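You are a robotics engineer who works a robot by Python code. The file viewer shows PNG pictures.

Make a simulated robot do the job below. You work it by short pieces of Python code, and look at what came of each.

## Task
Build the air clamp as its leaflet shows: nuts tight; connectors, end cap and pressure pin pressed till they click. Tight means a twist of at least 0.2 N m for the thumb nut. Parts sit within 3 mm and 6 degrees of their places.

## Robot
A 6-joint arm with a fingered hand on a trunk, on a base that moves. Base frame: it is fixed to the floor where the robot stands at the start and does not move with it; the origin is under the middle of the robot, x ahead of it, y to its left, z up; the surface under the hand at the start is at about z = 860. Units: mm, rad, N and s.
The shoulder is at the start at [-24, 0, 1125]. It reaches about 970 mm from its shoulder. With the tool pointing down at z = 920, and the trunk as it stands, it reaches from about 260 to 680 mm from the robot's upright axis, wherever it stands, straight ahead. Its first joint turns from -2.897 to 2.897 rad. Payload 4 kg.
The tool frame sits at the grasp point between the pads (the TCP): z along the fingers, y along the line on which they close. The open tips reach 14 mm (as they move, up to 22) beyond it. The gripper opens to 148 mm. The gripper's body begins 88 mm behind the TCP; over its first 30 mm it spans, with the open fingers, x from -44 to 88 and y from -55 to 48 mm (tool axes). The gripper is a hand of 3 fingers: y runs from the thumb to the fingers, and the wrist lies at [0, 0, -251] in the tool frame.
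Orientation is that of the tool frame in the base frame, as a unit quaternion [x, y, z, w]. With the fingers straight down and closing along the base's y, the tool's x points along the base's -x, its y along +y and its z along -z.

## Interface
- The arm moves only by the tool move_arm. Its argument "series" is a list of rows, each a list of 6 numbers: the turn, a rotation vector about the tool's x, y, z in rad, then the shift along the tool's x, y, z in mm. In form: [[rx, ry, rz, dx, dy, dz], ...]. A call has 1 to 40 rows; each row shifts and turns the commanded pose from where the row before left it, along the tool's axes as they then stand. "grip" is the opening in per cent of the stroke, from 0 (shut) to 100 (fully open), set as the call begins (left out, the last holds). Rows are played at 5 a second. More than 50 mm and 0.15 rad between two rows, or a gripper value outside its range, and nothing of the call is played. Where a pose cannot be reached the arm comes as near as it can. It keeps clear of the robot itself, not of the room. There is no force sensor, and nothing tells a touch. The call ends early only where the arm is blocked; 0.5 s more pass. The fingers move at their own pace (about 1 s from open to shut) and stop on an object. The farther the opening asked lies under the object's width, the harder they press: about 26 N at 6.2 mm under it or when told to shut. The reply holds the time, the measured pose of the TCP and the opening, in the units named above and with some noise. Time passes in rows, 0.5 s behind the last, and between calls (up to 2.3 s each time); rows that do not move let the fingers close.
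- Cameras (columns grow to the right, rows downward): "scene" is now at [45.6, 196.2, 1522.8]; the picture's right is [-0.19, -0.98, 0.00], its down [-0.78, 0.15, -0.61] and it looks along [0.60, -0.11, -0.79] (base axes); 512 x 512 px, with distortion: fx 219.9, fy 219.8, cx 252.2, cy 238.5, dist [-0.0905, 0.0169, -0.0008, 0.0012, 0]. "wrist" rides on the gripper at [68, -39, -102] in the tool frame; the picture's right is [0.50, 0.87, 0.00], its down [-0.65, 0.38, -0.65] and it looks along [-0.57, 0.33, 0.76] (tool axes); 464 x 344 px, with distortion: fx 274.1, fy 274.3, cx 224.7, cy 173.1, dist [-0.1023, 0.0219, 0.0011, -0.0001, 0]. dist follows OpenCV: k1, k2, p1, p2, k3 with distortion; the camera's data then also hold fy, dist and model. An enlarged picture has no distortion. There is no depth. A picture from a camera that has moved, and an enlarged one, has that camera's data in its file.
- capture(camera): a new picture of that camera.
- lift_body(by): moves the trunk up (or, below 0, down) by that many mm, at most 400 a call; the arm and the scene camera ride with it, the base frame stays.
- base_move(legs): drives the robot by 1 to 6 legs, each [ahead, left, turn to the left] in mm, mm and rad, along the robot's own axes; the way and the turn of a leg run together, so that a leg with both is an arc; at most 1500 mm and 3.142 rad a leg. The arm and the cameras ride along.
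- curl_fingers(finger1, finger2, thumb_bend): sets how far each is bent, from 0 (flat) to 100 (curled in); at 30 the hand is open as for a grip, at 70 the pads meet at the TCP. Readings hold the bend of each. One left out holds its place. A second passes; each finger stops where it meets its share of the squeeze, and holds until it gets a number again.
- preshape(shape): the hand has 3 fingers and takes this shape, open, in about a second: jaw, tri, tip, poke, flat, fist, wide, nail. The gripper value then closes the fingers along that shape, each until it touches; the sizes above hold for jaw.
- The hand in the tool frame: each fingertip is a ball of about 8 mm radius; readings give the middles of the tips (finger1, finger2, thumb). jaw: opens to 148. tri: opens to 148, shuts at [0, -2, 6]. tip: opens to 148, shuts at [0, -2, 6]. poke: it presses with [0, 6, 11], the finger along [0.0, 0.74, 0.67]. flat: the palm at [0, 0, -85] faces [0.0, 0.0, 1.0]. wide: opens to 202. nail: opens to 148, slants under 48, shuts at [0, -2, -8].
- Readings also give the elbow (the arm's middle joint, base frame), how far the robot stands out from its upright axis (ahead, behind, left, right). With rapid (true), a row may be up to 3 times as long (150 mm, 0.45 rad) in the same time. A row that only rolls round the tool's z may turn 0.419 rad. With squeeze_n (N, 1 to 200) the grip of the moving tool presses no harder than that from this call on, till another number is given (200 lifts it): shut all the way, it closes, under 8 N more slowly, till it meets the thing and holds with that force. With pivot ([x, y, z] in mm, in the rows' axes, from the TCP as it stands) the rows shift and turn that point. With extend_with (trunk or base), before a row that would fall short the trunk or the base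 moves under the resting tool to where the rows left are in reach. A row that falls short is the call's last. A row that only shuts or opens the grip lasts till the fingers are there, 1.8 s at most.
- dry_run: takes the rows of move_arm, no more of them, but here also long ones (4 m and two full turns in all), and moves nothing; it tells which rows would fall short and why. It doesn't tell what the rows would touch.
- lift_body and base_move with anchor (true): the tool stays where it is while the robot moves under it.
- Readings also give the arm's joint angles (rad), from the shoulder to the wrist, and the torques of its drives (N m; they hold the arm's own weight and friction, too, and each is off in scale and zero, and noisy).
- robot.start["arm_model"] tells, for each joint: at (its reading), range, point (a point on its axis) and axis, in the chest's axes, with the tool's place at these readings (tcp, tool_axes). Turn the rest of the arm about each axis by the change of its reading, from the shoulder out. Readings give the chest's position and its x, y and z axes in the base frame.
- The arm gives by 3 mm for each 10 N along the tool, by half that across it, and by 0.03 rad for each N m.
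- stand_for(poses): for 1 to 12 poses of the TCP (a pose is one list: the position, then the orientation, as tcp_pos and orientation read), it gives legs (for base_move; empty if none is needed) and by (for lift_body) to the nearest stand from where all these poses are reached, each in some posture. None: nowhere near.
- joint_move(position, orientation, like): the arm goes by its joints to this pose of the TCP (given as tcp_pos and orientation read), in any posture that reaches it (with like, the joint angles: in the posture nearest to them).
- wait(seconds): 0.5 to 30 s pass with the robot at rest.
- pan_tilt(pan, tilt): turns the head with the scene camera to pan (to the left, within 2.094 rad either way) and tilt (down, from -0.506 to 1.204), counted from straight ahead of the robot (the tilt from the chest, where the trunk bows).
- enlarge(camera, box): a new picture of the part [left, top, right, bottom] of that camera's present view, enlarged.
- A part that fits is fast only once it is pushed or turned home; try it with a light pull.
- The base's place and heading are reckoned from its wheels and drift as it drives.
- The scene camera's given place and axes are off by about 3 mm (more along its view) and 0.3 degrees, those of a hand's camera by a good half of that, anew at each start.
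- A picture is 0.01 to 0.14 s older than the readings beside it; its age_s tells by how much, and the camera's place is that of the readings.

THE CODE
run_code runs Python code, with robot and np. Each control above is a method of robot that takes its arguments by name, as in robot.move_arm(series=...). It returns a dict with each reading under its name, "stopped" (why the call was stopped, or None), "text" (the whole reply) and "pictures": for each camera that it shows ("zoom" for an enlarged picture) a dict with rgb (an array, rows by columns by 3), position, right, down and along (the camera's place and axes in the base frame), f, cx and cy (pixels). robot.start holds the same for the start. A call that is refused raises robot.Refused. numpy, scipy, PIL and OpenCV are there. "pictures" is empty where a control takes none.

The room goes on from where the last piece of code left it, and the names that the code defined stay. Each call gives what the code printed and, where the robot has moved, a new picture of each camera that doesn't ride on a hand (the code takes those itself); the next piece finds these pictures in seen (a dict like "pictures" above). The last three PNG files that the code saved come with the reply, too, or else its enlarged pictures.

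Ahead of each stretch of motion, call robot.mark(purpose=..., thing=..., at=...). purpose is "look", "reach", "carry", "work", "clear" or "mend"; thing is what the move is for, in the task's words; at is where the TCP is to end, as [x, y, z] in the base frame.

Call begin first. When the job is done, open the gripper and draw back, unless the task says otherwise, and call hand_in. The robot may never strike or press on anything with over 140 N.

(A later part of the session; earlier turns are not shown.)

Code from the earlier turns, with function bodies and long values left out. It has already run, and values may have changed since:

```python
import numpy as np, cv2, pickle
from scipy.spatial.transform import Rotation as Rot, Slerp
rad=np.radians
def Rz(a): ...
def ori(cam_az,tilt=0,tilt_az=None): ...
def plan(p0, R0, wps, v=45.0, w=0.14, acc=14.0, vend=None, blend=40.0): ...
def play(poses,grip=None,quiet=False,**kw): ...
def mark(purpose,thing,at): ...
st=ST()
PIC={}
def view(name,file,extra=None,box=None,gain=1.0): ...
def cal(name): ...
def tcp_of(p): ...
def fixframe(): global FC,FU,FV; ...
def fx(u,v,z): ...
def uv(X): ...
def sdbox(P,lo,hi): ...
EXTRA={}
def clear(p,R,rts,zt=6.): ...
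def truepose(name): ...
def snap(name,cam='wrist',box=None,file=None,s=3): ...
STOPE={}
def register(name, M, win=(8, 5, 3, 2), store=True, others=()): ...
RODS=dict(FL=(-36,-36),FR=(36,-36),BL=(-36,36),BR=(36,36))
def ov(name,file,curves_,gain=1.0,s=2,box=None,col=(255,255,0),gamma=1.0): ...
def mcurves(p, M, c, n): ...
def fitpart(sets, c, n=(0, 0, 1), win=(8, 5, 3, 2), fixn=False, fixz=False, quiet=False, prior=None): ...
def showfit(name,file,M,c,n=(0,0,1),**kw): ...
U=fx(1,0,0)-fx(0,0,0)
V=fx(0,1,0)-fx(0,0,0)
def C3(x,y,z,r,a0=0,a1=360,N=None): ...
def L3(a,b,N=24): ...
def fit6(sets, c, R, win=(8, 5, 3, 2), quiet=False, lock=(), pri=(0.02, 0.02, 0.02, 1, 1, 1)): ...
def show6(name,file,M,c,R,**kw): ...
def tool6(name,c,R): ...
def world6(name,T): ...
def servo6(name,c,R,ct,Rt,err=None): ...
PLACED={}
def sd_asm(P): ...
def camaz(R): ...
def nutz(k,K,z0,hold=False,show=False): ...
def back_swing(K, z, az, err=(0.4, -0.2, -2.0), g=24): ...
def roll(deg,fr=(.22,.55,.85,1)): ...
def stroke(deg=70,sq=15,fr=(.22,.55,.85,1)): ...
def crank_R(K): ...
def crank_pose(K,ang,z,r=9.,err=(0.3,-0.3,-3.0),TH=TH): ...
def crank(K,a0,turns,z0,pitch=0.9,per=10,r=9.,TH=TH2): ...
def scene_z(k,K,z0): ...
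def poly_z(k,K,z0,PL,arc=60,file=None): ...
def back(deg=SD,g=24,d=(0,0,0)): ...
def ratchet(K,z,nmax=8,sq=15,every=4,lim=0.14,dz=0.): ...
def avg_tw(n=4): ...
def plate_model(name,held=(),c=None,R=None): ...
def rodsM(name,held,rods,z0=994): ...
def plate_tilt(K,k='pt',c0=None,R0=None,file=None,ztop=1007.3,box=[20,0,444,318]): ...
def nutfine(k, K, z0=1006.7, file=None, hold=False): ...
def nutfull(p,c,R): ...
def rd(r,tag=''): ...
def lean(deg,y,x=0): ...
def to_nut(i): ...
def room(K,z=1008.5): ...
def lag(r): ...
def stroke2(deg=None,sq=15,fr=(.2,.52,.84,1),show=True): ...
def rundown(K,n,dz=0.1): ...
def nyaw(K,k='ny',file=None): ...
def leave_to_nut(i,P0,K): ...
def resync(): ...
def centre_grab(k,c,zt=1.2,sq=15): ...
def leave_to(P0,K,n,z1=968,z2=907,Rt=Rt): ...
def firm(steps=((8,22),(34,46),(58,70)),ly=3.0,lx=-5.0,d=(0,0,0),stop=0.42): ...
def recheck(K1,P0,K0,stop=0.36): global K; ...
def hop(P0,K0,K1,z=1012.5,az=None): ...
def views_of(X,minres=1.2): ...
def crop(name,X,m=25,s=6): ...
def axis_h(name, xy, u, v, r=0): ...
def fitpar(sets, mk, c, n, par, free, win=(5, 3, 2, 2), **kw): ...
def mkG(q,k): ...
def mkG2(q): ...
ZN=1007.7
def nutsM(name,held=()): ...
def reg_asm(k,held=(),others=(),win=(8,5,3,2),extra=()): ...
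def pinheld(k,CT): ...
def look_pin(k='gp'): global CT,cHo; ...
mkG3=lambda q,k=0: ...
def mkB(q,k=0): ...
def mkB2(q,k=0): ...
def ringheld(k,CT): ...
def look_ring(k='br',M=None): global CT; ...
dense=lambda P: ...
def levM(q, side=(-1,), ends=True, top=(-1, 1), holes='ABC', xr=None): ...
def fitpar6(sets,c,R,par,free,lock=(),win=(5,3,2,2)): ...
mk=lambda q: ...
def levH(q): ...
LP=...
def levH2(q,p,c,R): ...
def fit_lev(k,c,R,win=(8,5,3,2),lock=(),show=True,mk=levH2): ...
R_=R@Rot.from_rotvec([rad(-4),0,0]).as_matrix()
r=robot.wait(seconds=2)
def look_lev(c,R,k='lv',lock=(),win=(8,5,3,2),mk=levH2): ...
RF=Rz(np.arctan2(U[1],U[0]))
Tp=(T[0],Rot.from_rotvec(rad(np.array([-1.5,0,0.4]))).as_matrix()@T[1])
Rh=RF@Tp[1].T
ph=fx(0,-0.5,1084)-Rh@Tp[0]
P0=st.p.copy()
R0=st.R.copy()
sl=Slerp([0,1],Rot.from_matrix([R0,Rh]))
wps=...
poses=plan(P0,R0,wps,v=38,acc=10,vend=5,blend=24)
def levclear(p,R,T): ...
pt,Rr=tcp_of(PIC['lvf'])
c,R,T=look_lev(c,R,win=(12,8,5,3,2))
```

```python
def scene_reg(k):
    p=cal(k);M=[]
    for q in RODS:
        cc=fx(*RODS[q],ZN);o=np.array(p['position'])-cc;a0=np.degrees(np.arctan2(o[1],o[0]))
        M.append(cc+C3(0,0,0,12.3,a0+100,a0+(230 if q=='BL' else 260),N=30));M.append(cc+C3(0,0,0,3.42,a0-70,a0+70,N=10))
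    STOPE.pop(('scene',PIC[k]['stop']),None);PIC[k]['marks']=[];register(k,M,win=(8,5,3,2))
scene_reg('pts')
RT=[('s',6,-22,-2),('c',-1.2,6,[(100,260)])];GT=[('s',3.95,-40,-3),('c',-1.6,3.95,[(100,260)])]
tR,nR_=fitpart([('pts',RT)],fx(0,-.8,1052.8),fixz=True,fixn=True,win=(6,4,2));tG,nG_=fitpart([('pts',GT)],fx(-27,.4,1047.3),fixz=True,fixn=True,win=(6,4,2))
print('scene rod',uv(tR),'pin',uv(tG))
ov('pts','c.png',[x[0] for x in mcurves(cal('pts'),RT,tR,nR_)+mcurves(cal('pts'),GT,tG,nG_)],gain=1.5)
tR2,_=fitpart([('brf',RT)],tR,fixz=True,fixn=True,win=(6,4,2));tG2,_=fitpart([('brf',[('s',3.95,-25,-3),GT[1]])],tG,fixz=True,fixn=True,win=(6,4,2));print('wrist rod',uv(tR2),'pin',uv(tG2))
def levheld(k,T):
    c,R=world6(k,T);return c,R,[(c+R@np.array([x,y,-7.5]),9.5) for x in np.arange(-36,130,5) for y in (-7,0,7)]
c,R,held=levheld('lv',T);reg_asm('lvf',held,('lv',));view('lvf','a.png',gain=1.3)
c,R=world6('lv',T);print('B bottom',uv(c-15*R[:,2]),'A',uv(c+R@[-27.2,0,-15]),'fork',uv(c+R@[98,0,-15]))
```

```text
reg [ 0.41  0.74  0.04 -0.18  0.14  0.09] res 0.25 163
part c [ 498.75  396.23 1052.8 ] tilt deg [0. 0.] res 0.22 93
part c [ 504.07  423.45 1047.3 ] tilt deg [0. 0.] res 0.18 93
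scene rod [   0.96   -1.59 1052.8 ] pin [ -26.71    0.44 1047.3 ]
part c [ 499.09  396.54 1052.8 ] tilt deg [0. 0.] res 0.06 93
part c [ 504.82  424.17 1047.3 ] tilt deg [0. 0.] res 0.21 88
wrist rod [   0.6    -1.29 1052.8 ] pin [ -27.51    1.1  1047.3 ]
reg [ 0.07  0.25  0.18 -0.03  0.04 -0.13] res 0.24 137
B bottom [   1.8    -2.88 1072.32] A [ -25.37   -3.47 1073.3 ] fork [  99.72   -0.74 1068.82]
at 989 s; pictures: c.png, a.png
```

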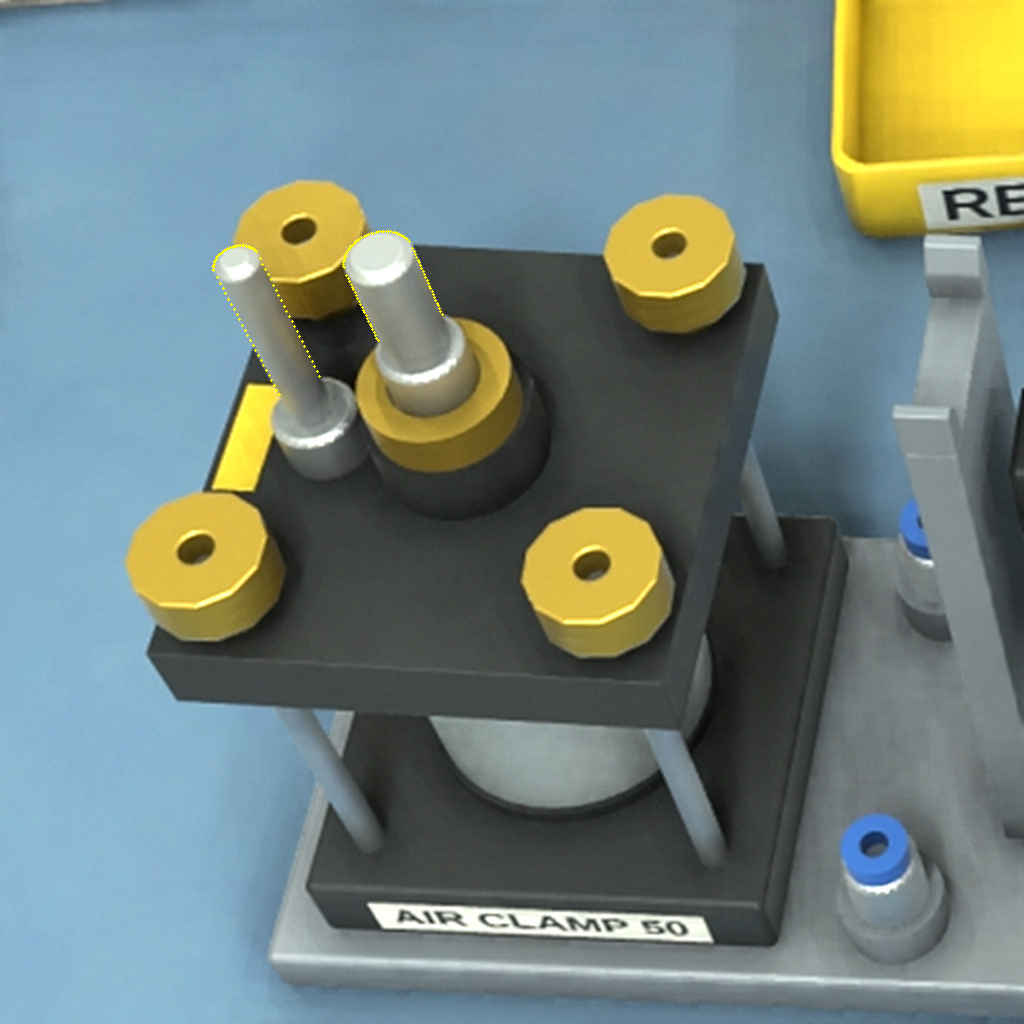

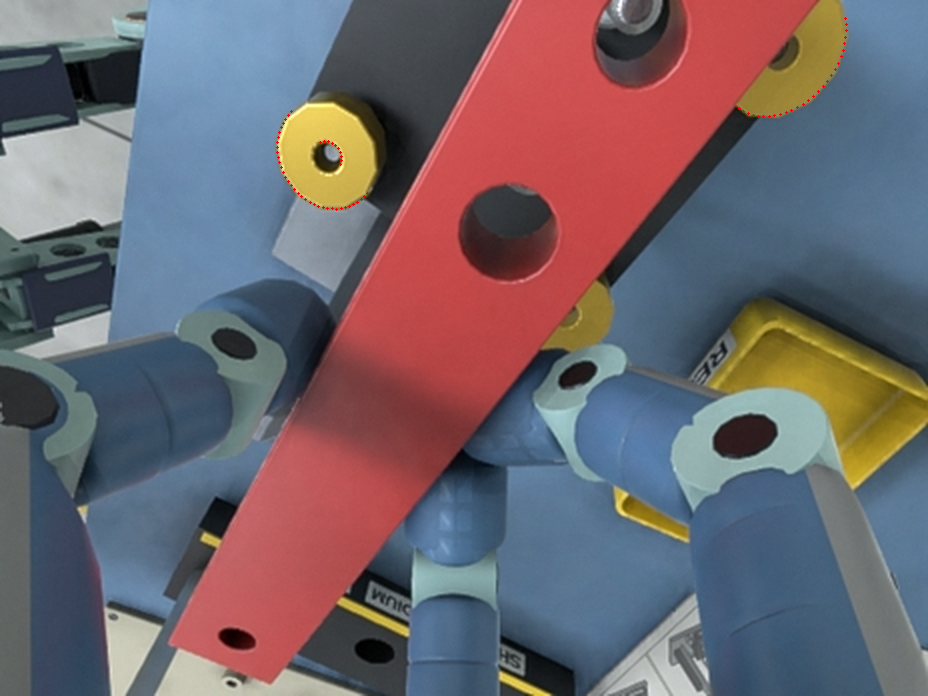

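```python
def lev_goal(k,c,R,u,v,zb,yaw,pitch=0.):
    Rg=Rz(rad(yaw))@RF@Rot.from_rotvec([0,rad(pitch),0]).as_matrix()
    return servo6(k,c,R,fx(u,v,zb)+15*Rg[:,2],Rg)
p1,R1=lev_goal('lv',c,R,0.6,-1.0,1056.5,-1.2,-0.3)
play(plan(st.p,st.R,[(p1,R1)],v=7,acc=4))
def look_lev2(T,k='lv',mk=levH2):
    snap(k+'f',box=[60,0,400,255],s=2);snap(k,box=[130,0,370,180],s=2);snap(k+'2',box=[90,130,290,280],s=2)
    c,R,held=levheld(k,T);reg_asm(k+'f',held,(k,));c,R=world6(k,T);c,R,T=fit_lev(k,c,R,mk=mk)
    print('B bottom',uv(c-15*R[:,2]),'A',uv(c+R@[-27.2,0,-15]),'fork',uv(c+R@[98,0,-15]),'err',truepose(k)[0]-st.p)
    M=mk(LP,cal(k),c,R);ov(k,'a.png',[c+X@R.T for X in M]+[fx(0.8,-1.4,1052.8)+C3(0,0,0,4.9),fx(-27,.7,1047.3)+C3(0,0,0,2.4)],gain=1.3)
    return c,R,T
c,R,T=look_lev2(T)
```

```text
t 990.2 tcp [ 506.6  353.8 1065.7] err [1.19 0.27 2.24] rot err deg [-0.09  0.11 -0.08] w 33.2 stopped None
  tips [[5.9, 7.8, 0.8], [-9.0, 6.9, 1.2], [0.0, -31.2, 6.3]] q [-0.375, 0.332, 0.0, 1.611, -0.021, 1.194, 0.864] tau [-0.91, -24.04, -0.33, -5.98, -0.08, 0.43, -0.09]
reg [-0.84 -0.43  1.14 -0.04 -0.03 -0.11] res 0.27 131
part c [ 499.51  396.16 1072.16] tilt deg [0.41 0.49] az -98.24 res 0.23 194
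in tool [ 40.83 -13.08  -8.67] [-5.32  3.47  0.34]
B bottom [   1.07   -0.92 1057.16] A [ -26.12   -0.26 1056.9 ] fork [  99.04   -3.29 1058.08] err [ 0.58 -0.05  1.63]
at 990 s; pictures: scene, b.png, a.png
```

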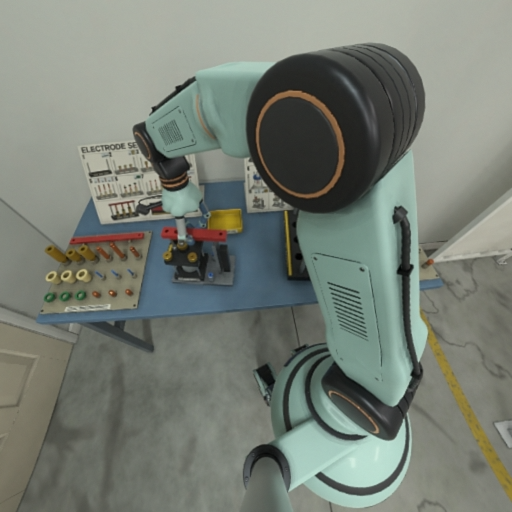

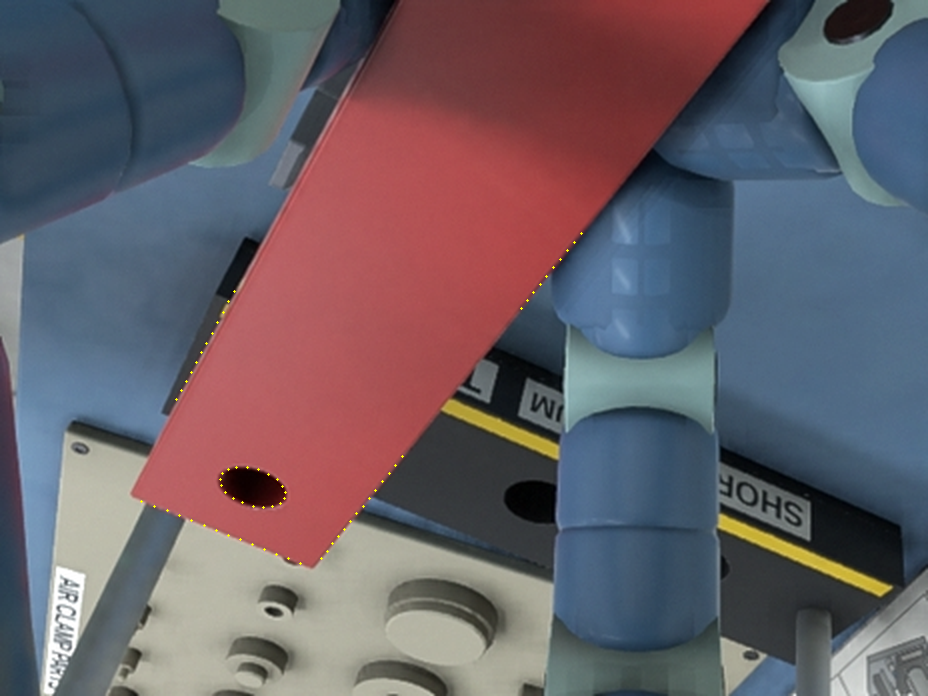

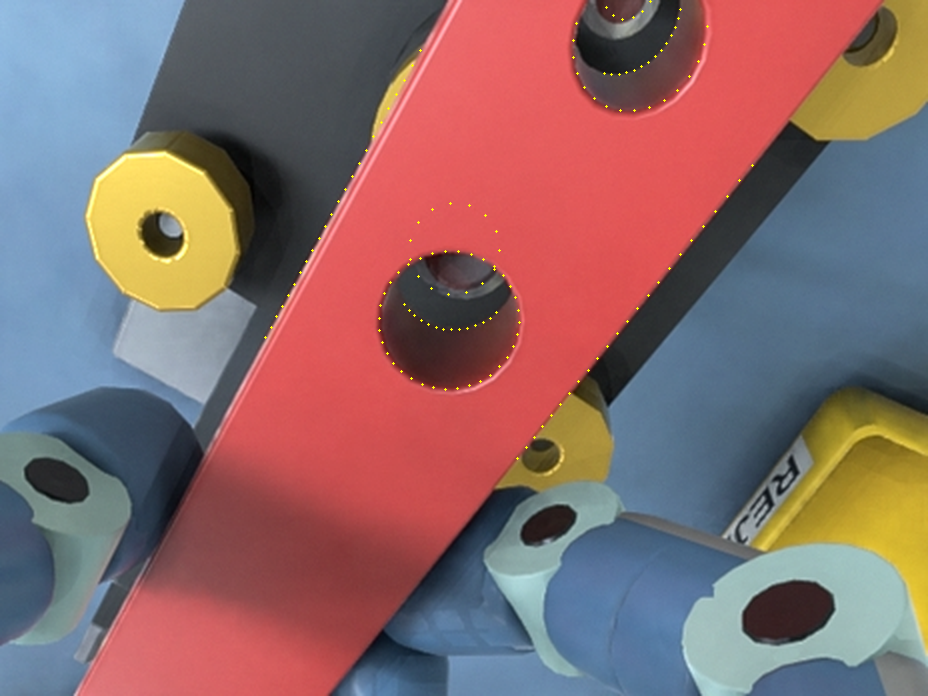

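```python
d=fx(-0.75,0.35,0)-fx(0,0,0);P0=st.p.copy();R0=st.R.copy()
r=play([(P0+d+[0,0,-1.5],R0),(P0+d+[0,0,-4.5],R0),(P0+d+[0,0,-7.5],R0)])
def levH3(q,p,c,R): return levH2(q,p,c,R)[:-2]
c,R,T=look_lev2(T,mk=levH3)
```

```text
t 991.1 tcp [ 506.7  354.6 1058.3] err [0.85 0.37 2.34] rot err deg [-0.09  0.11 -0.08] w 32.9 stopped None
  tips [[6.5, 6.5, 1.7], [-9.0, 6.9, 1.2], [0.0, -31.2, 6.3]] q [-0.375, 0.344, 0.0, 1.614, -0.021, 1.178, 0.864] tau [-0.62, -23.57, -0.5, -5.72, 0.02, 0.25, -0.14]
reg [ 0.04  0.24  0.83 -0.05  0.01 -0.09] res 0.25 130
part c [ 500.63  397.   1064.21] tilt deg [0.83 0.79] az -98.29 res 0.24 172
in tool [ 40.8  -12.99  -8.22] [-4.97  3.09  0.34]
B bottom [   0.19   -0.01 1049.22] A [ -27.      0.67 1048.79] fork [  98.15   -2.45 1050.75] err [1.19 0.16 1.63]
at 991 s; pictures: scene, b.png, a.png
```

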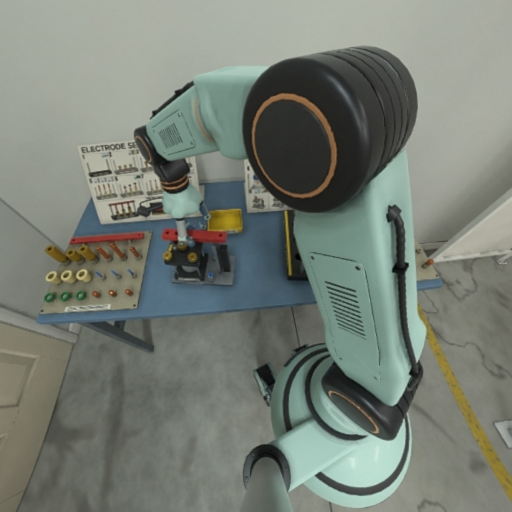

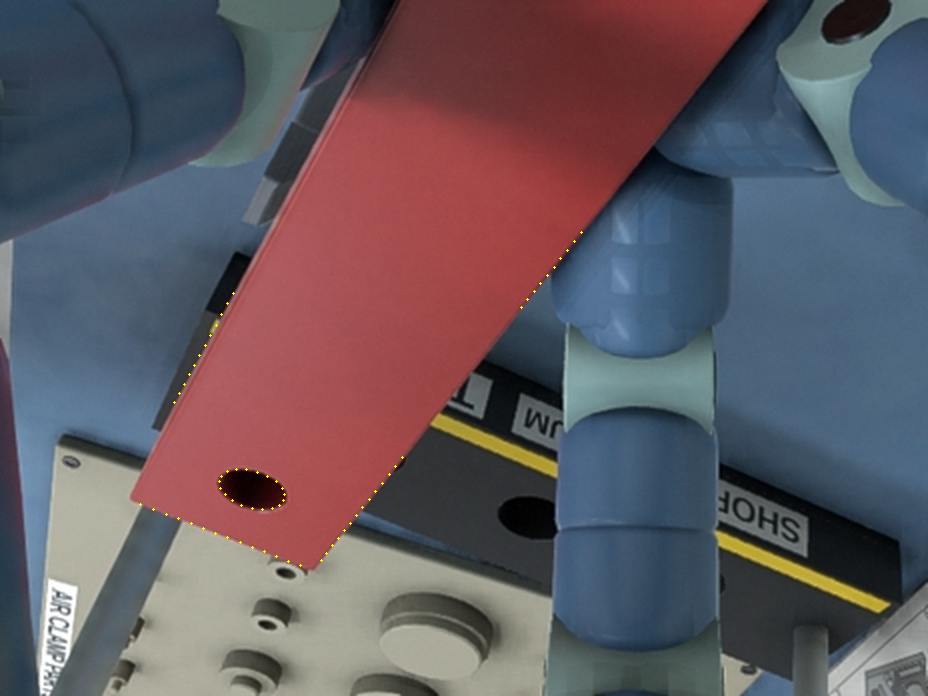

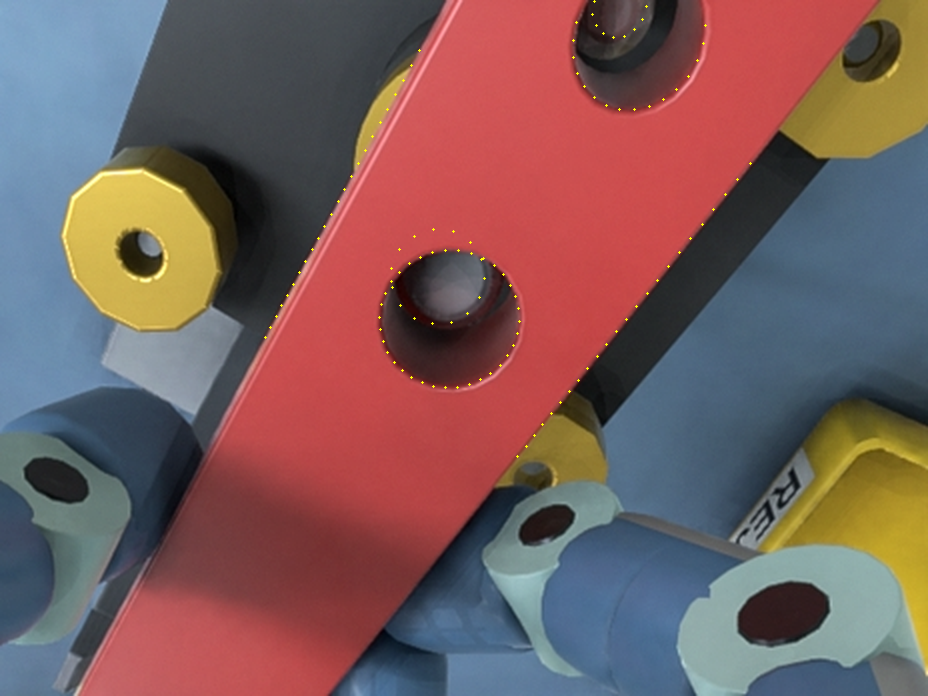

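```python
P0=st.p.copy();R0=st.R.copy()
p2,R2=lev_goal('lv',c,R,0.2,-0.1,1038.0,-0.15,-0.2)
pa=P0+[0,0,-5.5];sl=Slerp([0,1],Rot.from_matrix([R0,R2]))
r=play([(P0+[0,0,-2.5],R0),(pa,R0),((pa+p2)/2,sl(.5).as_matrix()),(p2,R2)])
c,R,T=look_lev2(T,mk=levH3)
snap('fk',cam='scene',box=[160,215,235,280],s=2);view('fk','c.png',gain=1.6)
```

```text
t 992.3 tcp [ 507.9  356.2 1045.6] err [1.31 1.9  1.2 ] rot err deg [ 0.05 -0.01 -0.23] w 32.9 stopped None
  tips [[6.5, 6.5, 1.7], [-9.0, 6.9, 1.2], [0.0, -31.2, 6.3]] q [-0.377, 0.346, 0.0, 1.646, -0.024, 1.126, 0.845] tau [-0.74, -24.65, -0.56, -5.5, 0.11, 0.23, -0.08]
reg [-0.88  0.16  0.81  0.04 -0.15  0.37] res 0.39 156
part c [ 499.88  397.8  1053.25] tilt deg [-0.22 -0.03] az -97.31 res 0.19 168
in tool [ 40.79 -12.85  -8.39] [-5.13  3.23  0.61]
B bottom [  -0.75   -0.6  1038.25] A [ -27.95   -0.38 1038.28] fork [  97.24   -1.36 1038.16] err [0.58 1.14 1.64]
at 992 s; pictures: scene, b.png, a.png, c.png
```

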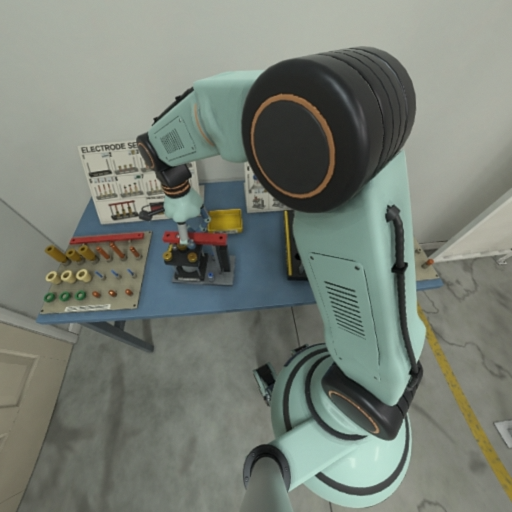

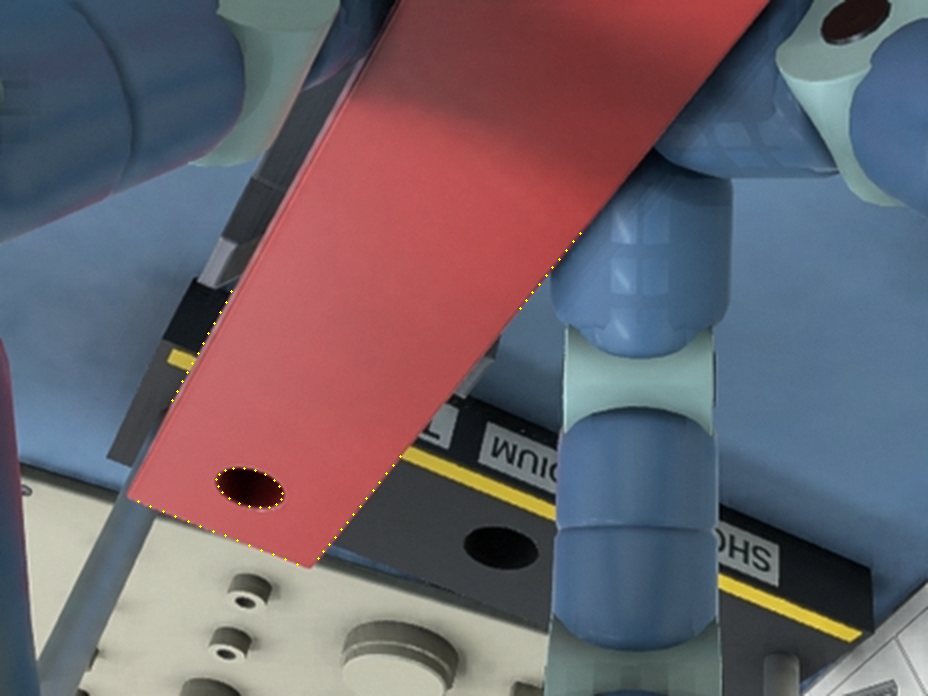

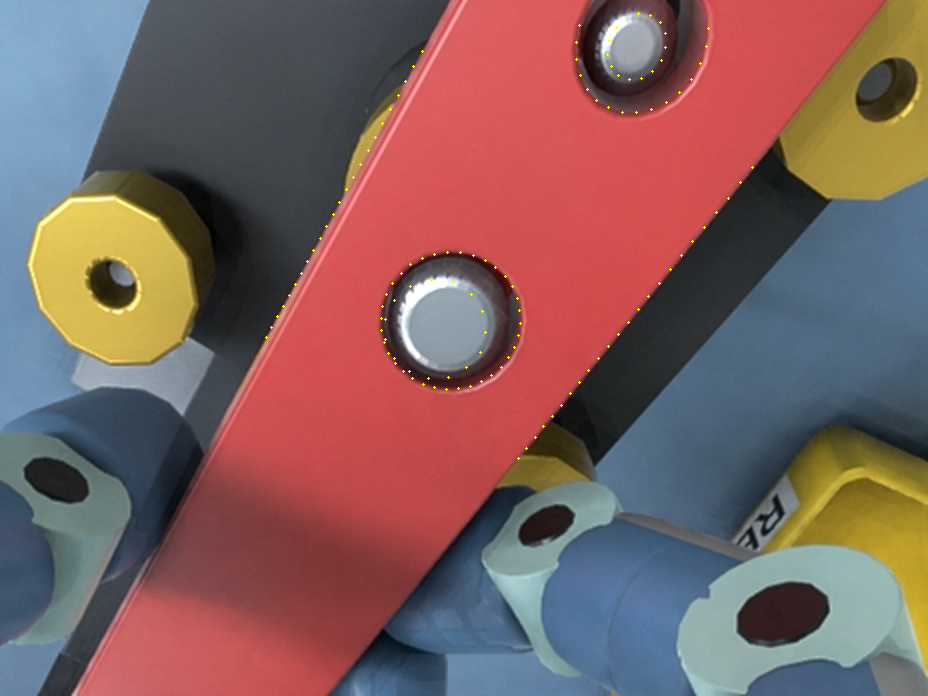

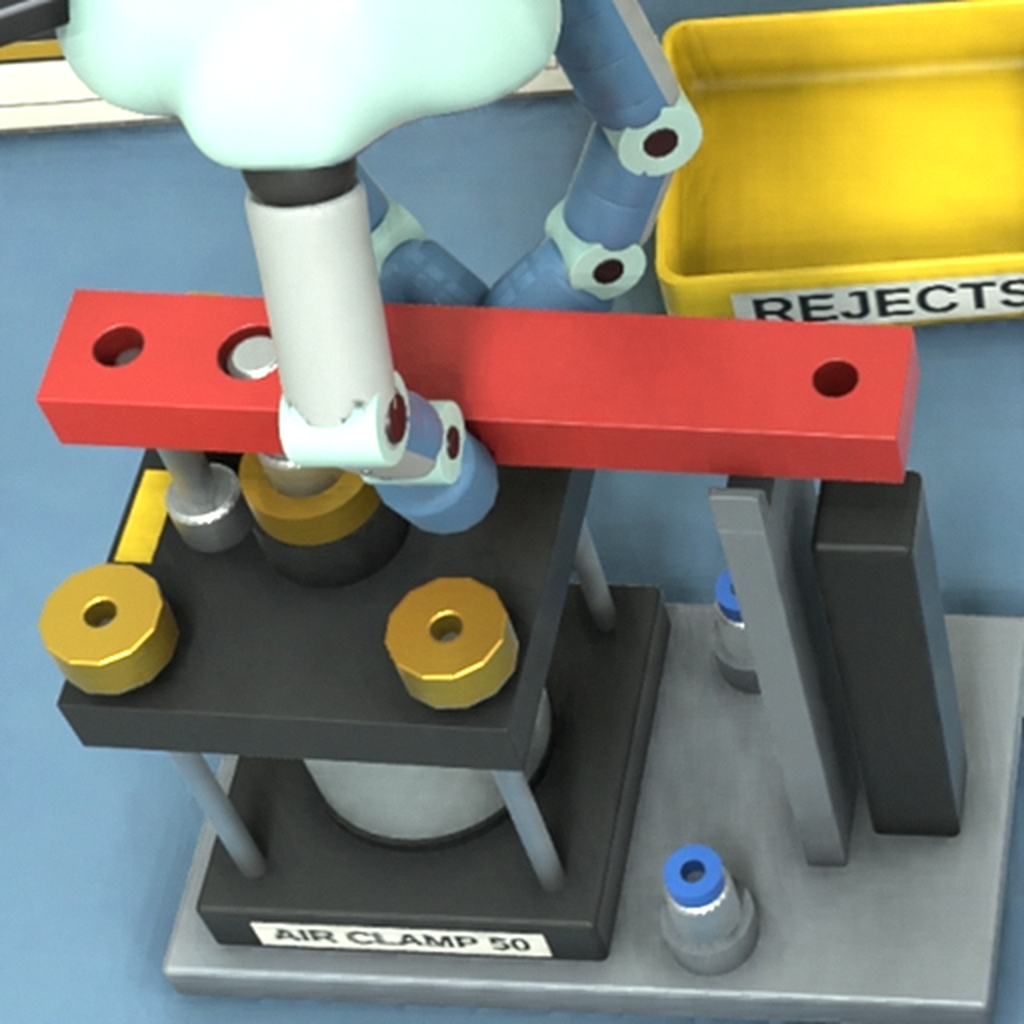

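```python
P0=st.p.copy();R0=st.R.copy()
p2,R2=lev_goal('lv',c,R,-0.1,-0.3,1031.5,-0.1,0.2)
r=play([((P0+p2)/2,R2),(p2,R2)],quiet=True);print(r['joint torques'])
if r['joint torques'][1]<-21:
    r=play([(p2+[0,0,z],R2) for z in (-3.2,-6,-7.6)])
c,R,T=look_lev2(T,mk=lambda q,p,c,R:levH2(q,p,c,R)[:6]+[levH2(q,p,c,R)[7],C3(0,0,0,q['rB'],120,200,N=8)])
snap('fk',cam='scene',box=[160,215,235,280],s=2);view('fk','c.png',gain=1.6)
```

```text
[-0.92, -23.77, -0.62, -5.47, -0.18, 0.33, -0.08]
t 993.8 tcp [ 507.8  354.7 1032.9] err [0.71 1.06 3.  ] rot err deg [-0.1  -0.18 -0.09] w 32.9 stopped None
  tips [[6.5, 6.5, 1.7], [-9.0, 6.9, 1.2], [0.0, -31.2, 6.3]] q [-0.37, 0.361, 0.0, 1.665, -0.024, 1.091, 0.831] tau [-0.8, -19.9, -0.48, -4.59, -0.08, 0.1, -0.11]
reg [-0.48  0.41  0.72 -0.03 -0.02  0.04] res 0.24 91
part c [ 500.22  396.46 1040.39] tilt deg [-0.47  0.13] az -96.59 res 0.04 130
in tool [ 41.24 -13.22  -9.  ] [-5.39  3.03  0.39]
B bottom [   0.56   -0.03 1025.39] A [ -26.64   -0.16 1025.35] fork [  98.56    0.43 1025.52] err [1.04 0.02 2.62]
at 994 s; pictures: scene, b.png, a.png, c.png
```

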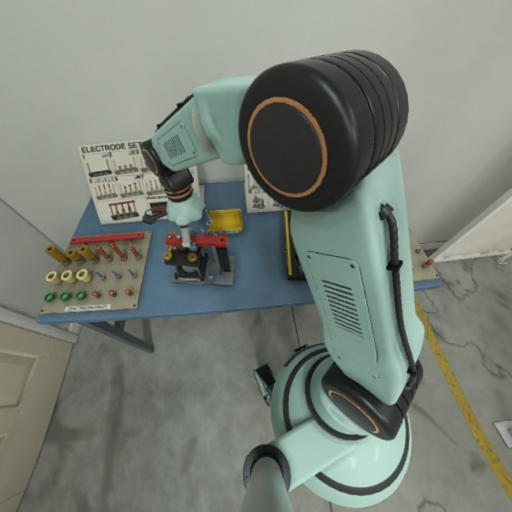

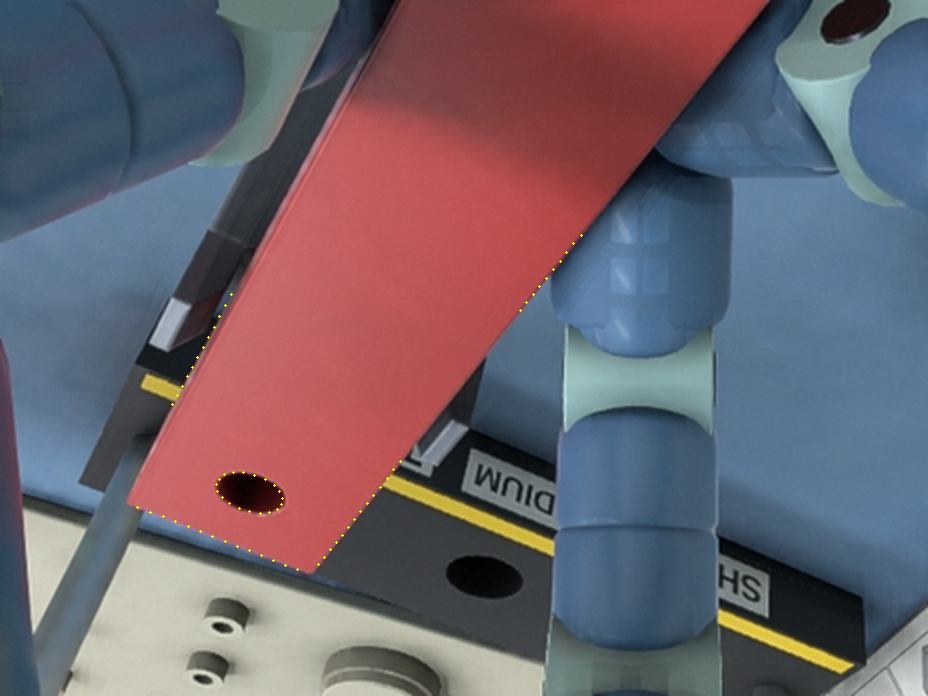

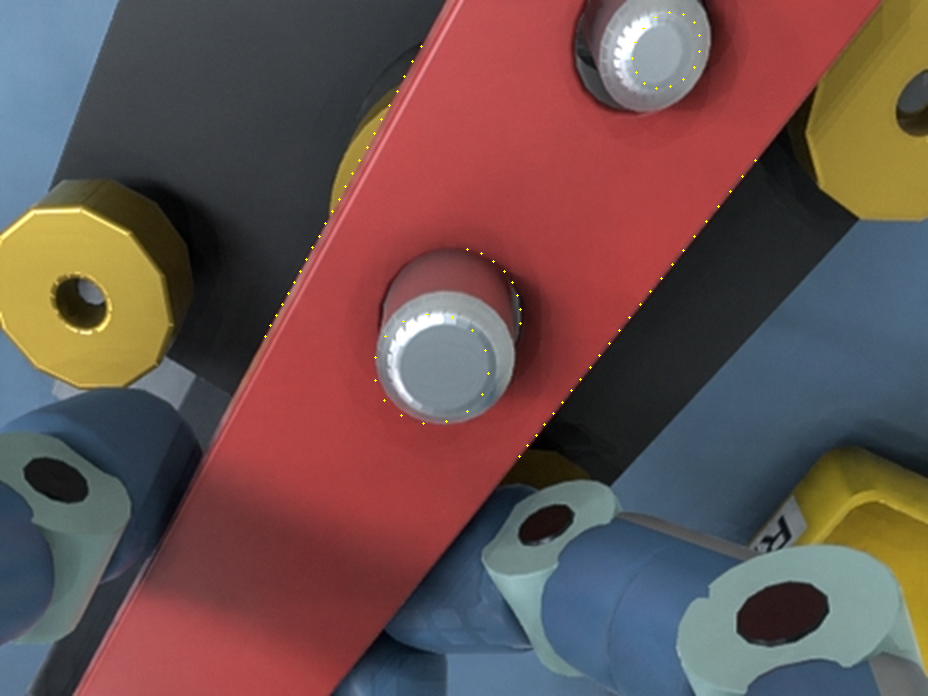

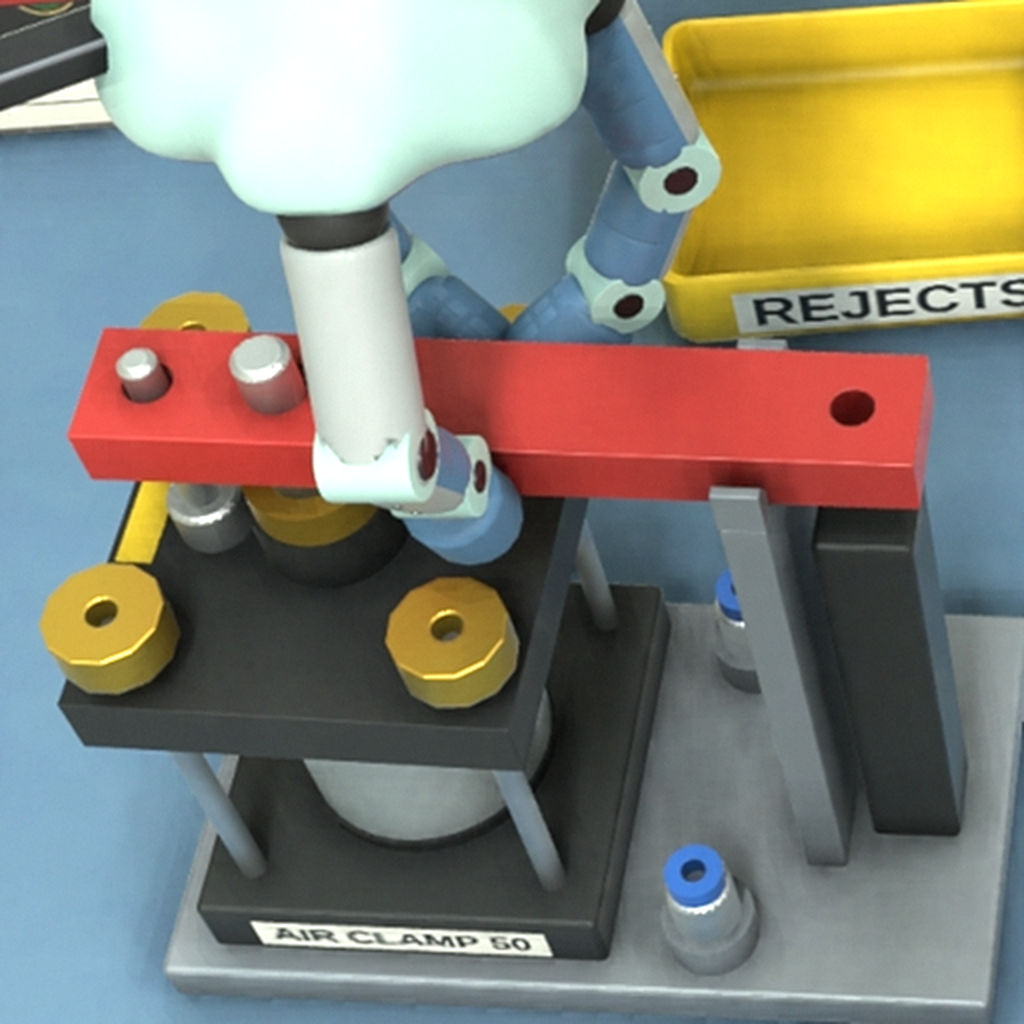

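```python
LVC,LVR=c.copy(),R.copy()
HM=[('c',0,8.5,[(20,85)]),('s',8.5,2,20,(1,)),('c',24,8.5,[(-80,30)])]
def mkP(q,k=0): return [('s',q['r'],q['hb']+1.5,-1.8),('c',q['hb'],q['r'],[(-75,75)]),('c',-q['ch'],q['r'],[(100,260)]),('c',0,q['r']-q['ch'],[(-60,60)])]
PP=dict(r=8.0,hb=-12,ch=0.8)
print(np.round(axis_h('pp1',[442,-413],360,548),1),np.round(axis_h('tw',[442,-413],281,580),1))
cP=np.array([442,-413,912.])
showfit('pp1','a.png',mkP(PP),cP,gain=1.3);showfit('gpw','b.png',mkP(PP),cP,gain=1.3);showfit('tw','c.png',mkP(PP),cP,gain=1.3)
```

```text
[909.6   1.5] [905.7   0.6]
at 994 s; pictures: a.png, b.png, c.png
```

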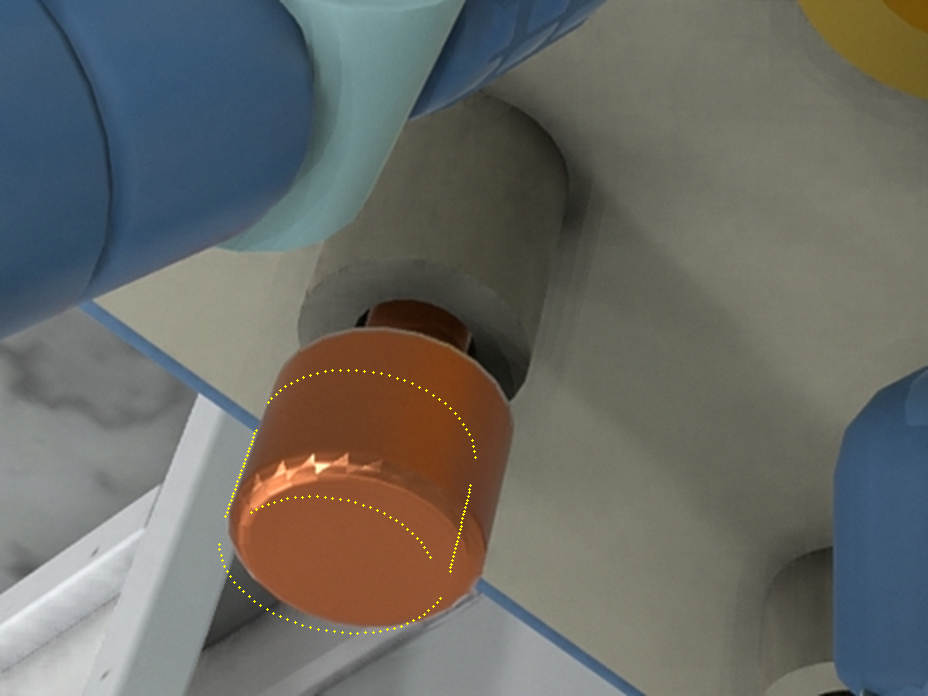

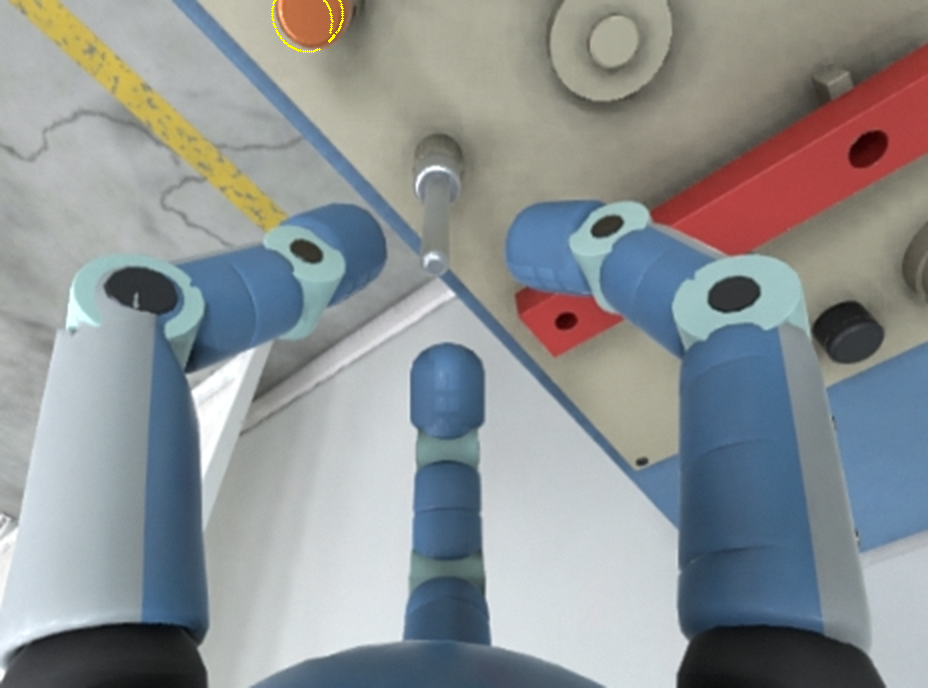

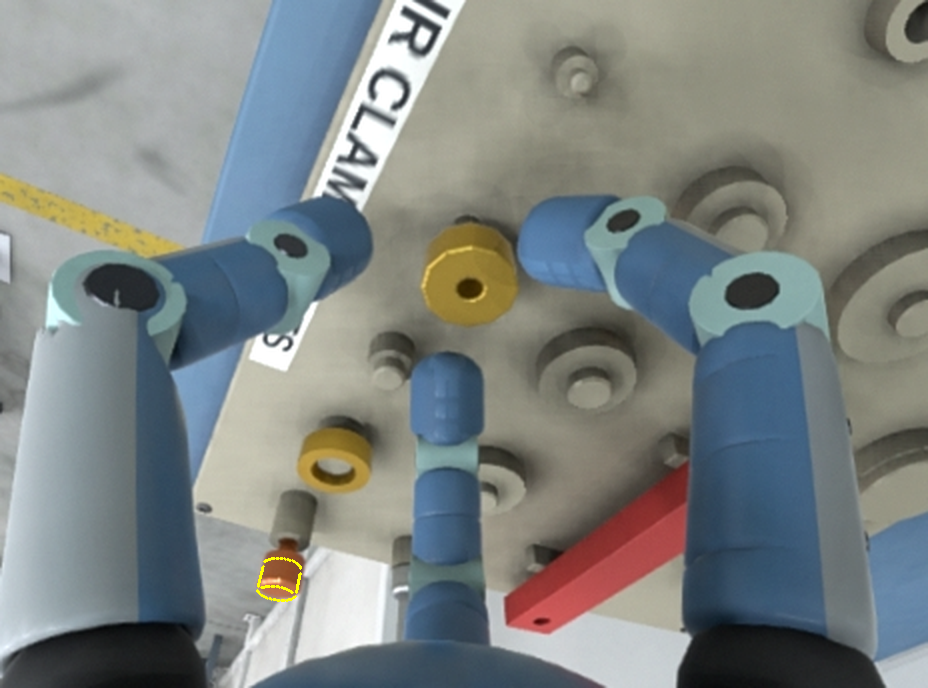

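```python
cP,nP,PP=fitpar(['pp1','tw'],mkP,[442,-411,911.5],[0,0,1],dict(r=9,hb=-14,ch=.8),dict(r=.6,hb=2),win=(14,10,6,3),fixn=True)
showfit('pp1','c.png',mkP(PP),cP,gain=1.3)
PLACED['lever']=lambda P: sdbox(P,(-40,-14,1024.5),(131.5,14,1040.3));EXTRA['lever']=PLACED['lever']
resync();mark('clear','lever',st.p+[0,0,60])
P0=st.p.copy();R0=st.R.copy();CAP=np.array([682.5,-312.1,883.7]);RC=ori(120)
up=P0-R0[:,2]*0+R0@np.array([0,-3.5,0])
wps=[(up+[0,0,62],R0),(np.r_[580,100,1090],RC),(np.r_[640,-150,1020],RC),(np.r_[CAP[:2],965],RC),(np.r_[CAP[:2],912],RC)]
poses=[(P0,R0),(P0,R0),(up+[0,0,3],R0)]+plan(up+[0,0,3],R0,wps,v=46,acc=13,vend=9,blend=24)
print([clear(p_,R_,36)[0] for p_,R_ in poses[1:8]],min(clear(p_,R_,36)[0][1][0] for p_,R_ in poses[8:]),len(poses))
```

```text
[ 442.38 -411.44  911.1 ] [0. 0.] {'r': 8.92, 'hb': -14.15, 'ch': 0.8}
resync [0.71 1.06 3.  ] [-0.1  -0.18 -0.09]
[('lever', (2.0, 'f')), ('lever', (3.8, 'f')), ('lever', (3.8, 'f')), ('prod', (17.0, 'f')), ('prod', (39.7, 'f')), ('lever', (42.2, 'f')), ('lever', (41.3, 'f'))] 57.6 25
at 994 s; pictures: c.png
```

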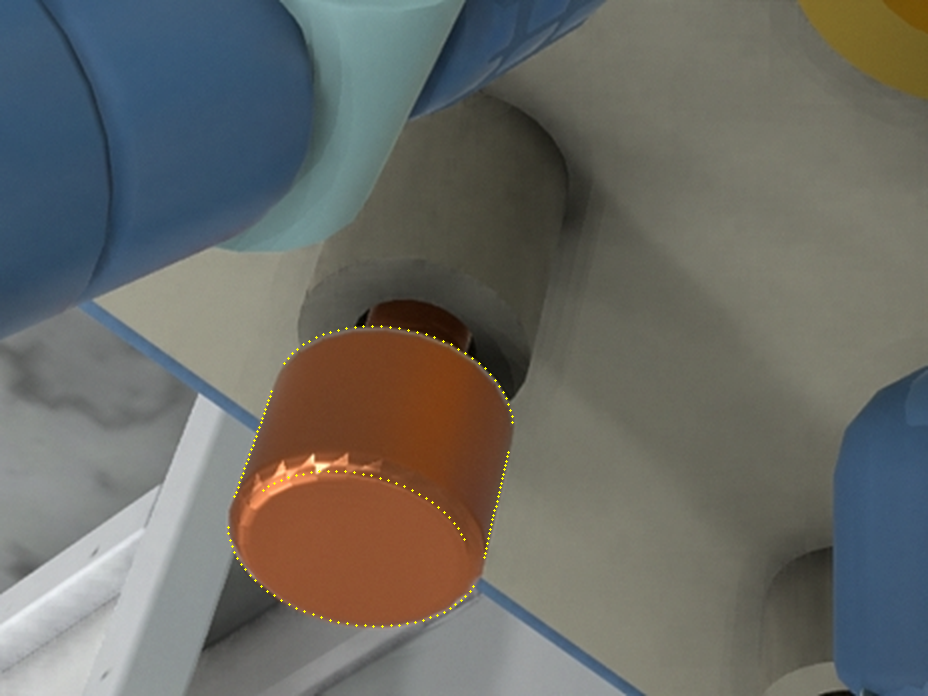

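```python
play(poses[:5],grip=41,quiet=True) if False else None
mark('reach','end cap',np.r_[CAP[:2],885.5])
play(poses,grip=41);resync()
snap('cp',box=[160,60,300,165],s=2);view('cp','a.png',gain=2.0)
snap('fk',cam='scene',box=[160,215,235,280],s=2);view('fk','c.png',gain=1.6)
snap('cpw',s=2,file='b.png')
```

```text
t 1000.1 tcp [ 680.9 -312.3  911.2] err [-1.6 -0.2 -0.8] rot err deg [-0.08  0.08 -0.  ] w 59.9 stopped None
  tips [[32.9, 19.9, 6.5], [-33.4, 18.6, 5.0], [-0.8, -37.8, 5.4]] q [0.913, 0.895, 0.0, 1.126, 0.117, 1.044, -0.628] tau [1.31, -31.39, -0.49, -5.53, -0.07, 0.14, -0.1]
resync [-1.6 -0.2 -0.8] [-0.08  0.08 -0.  ]
at 1000 s; pictures: scene, a.png, c.png, b.png
```

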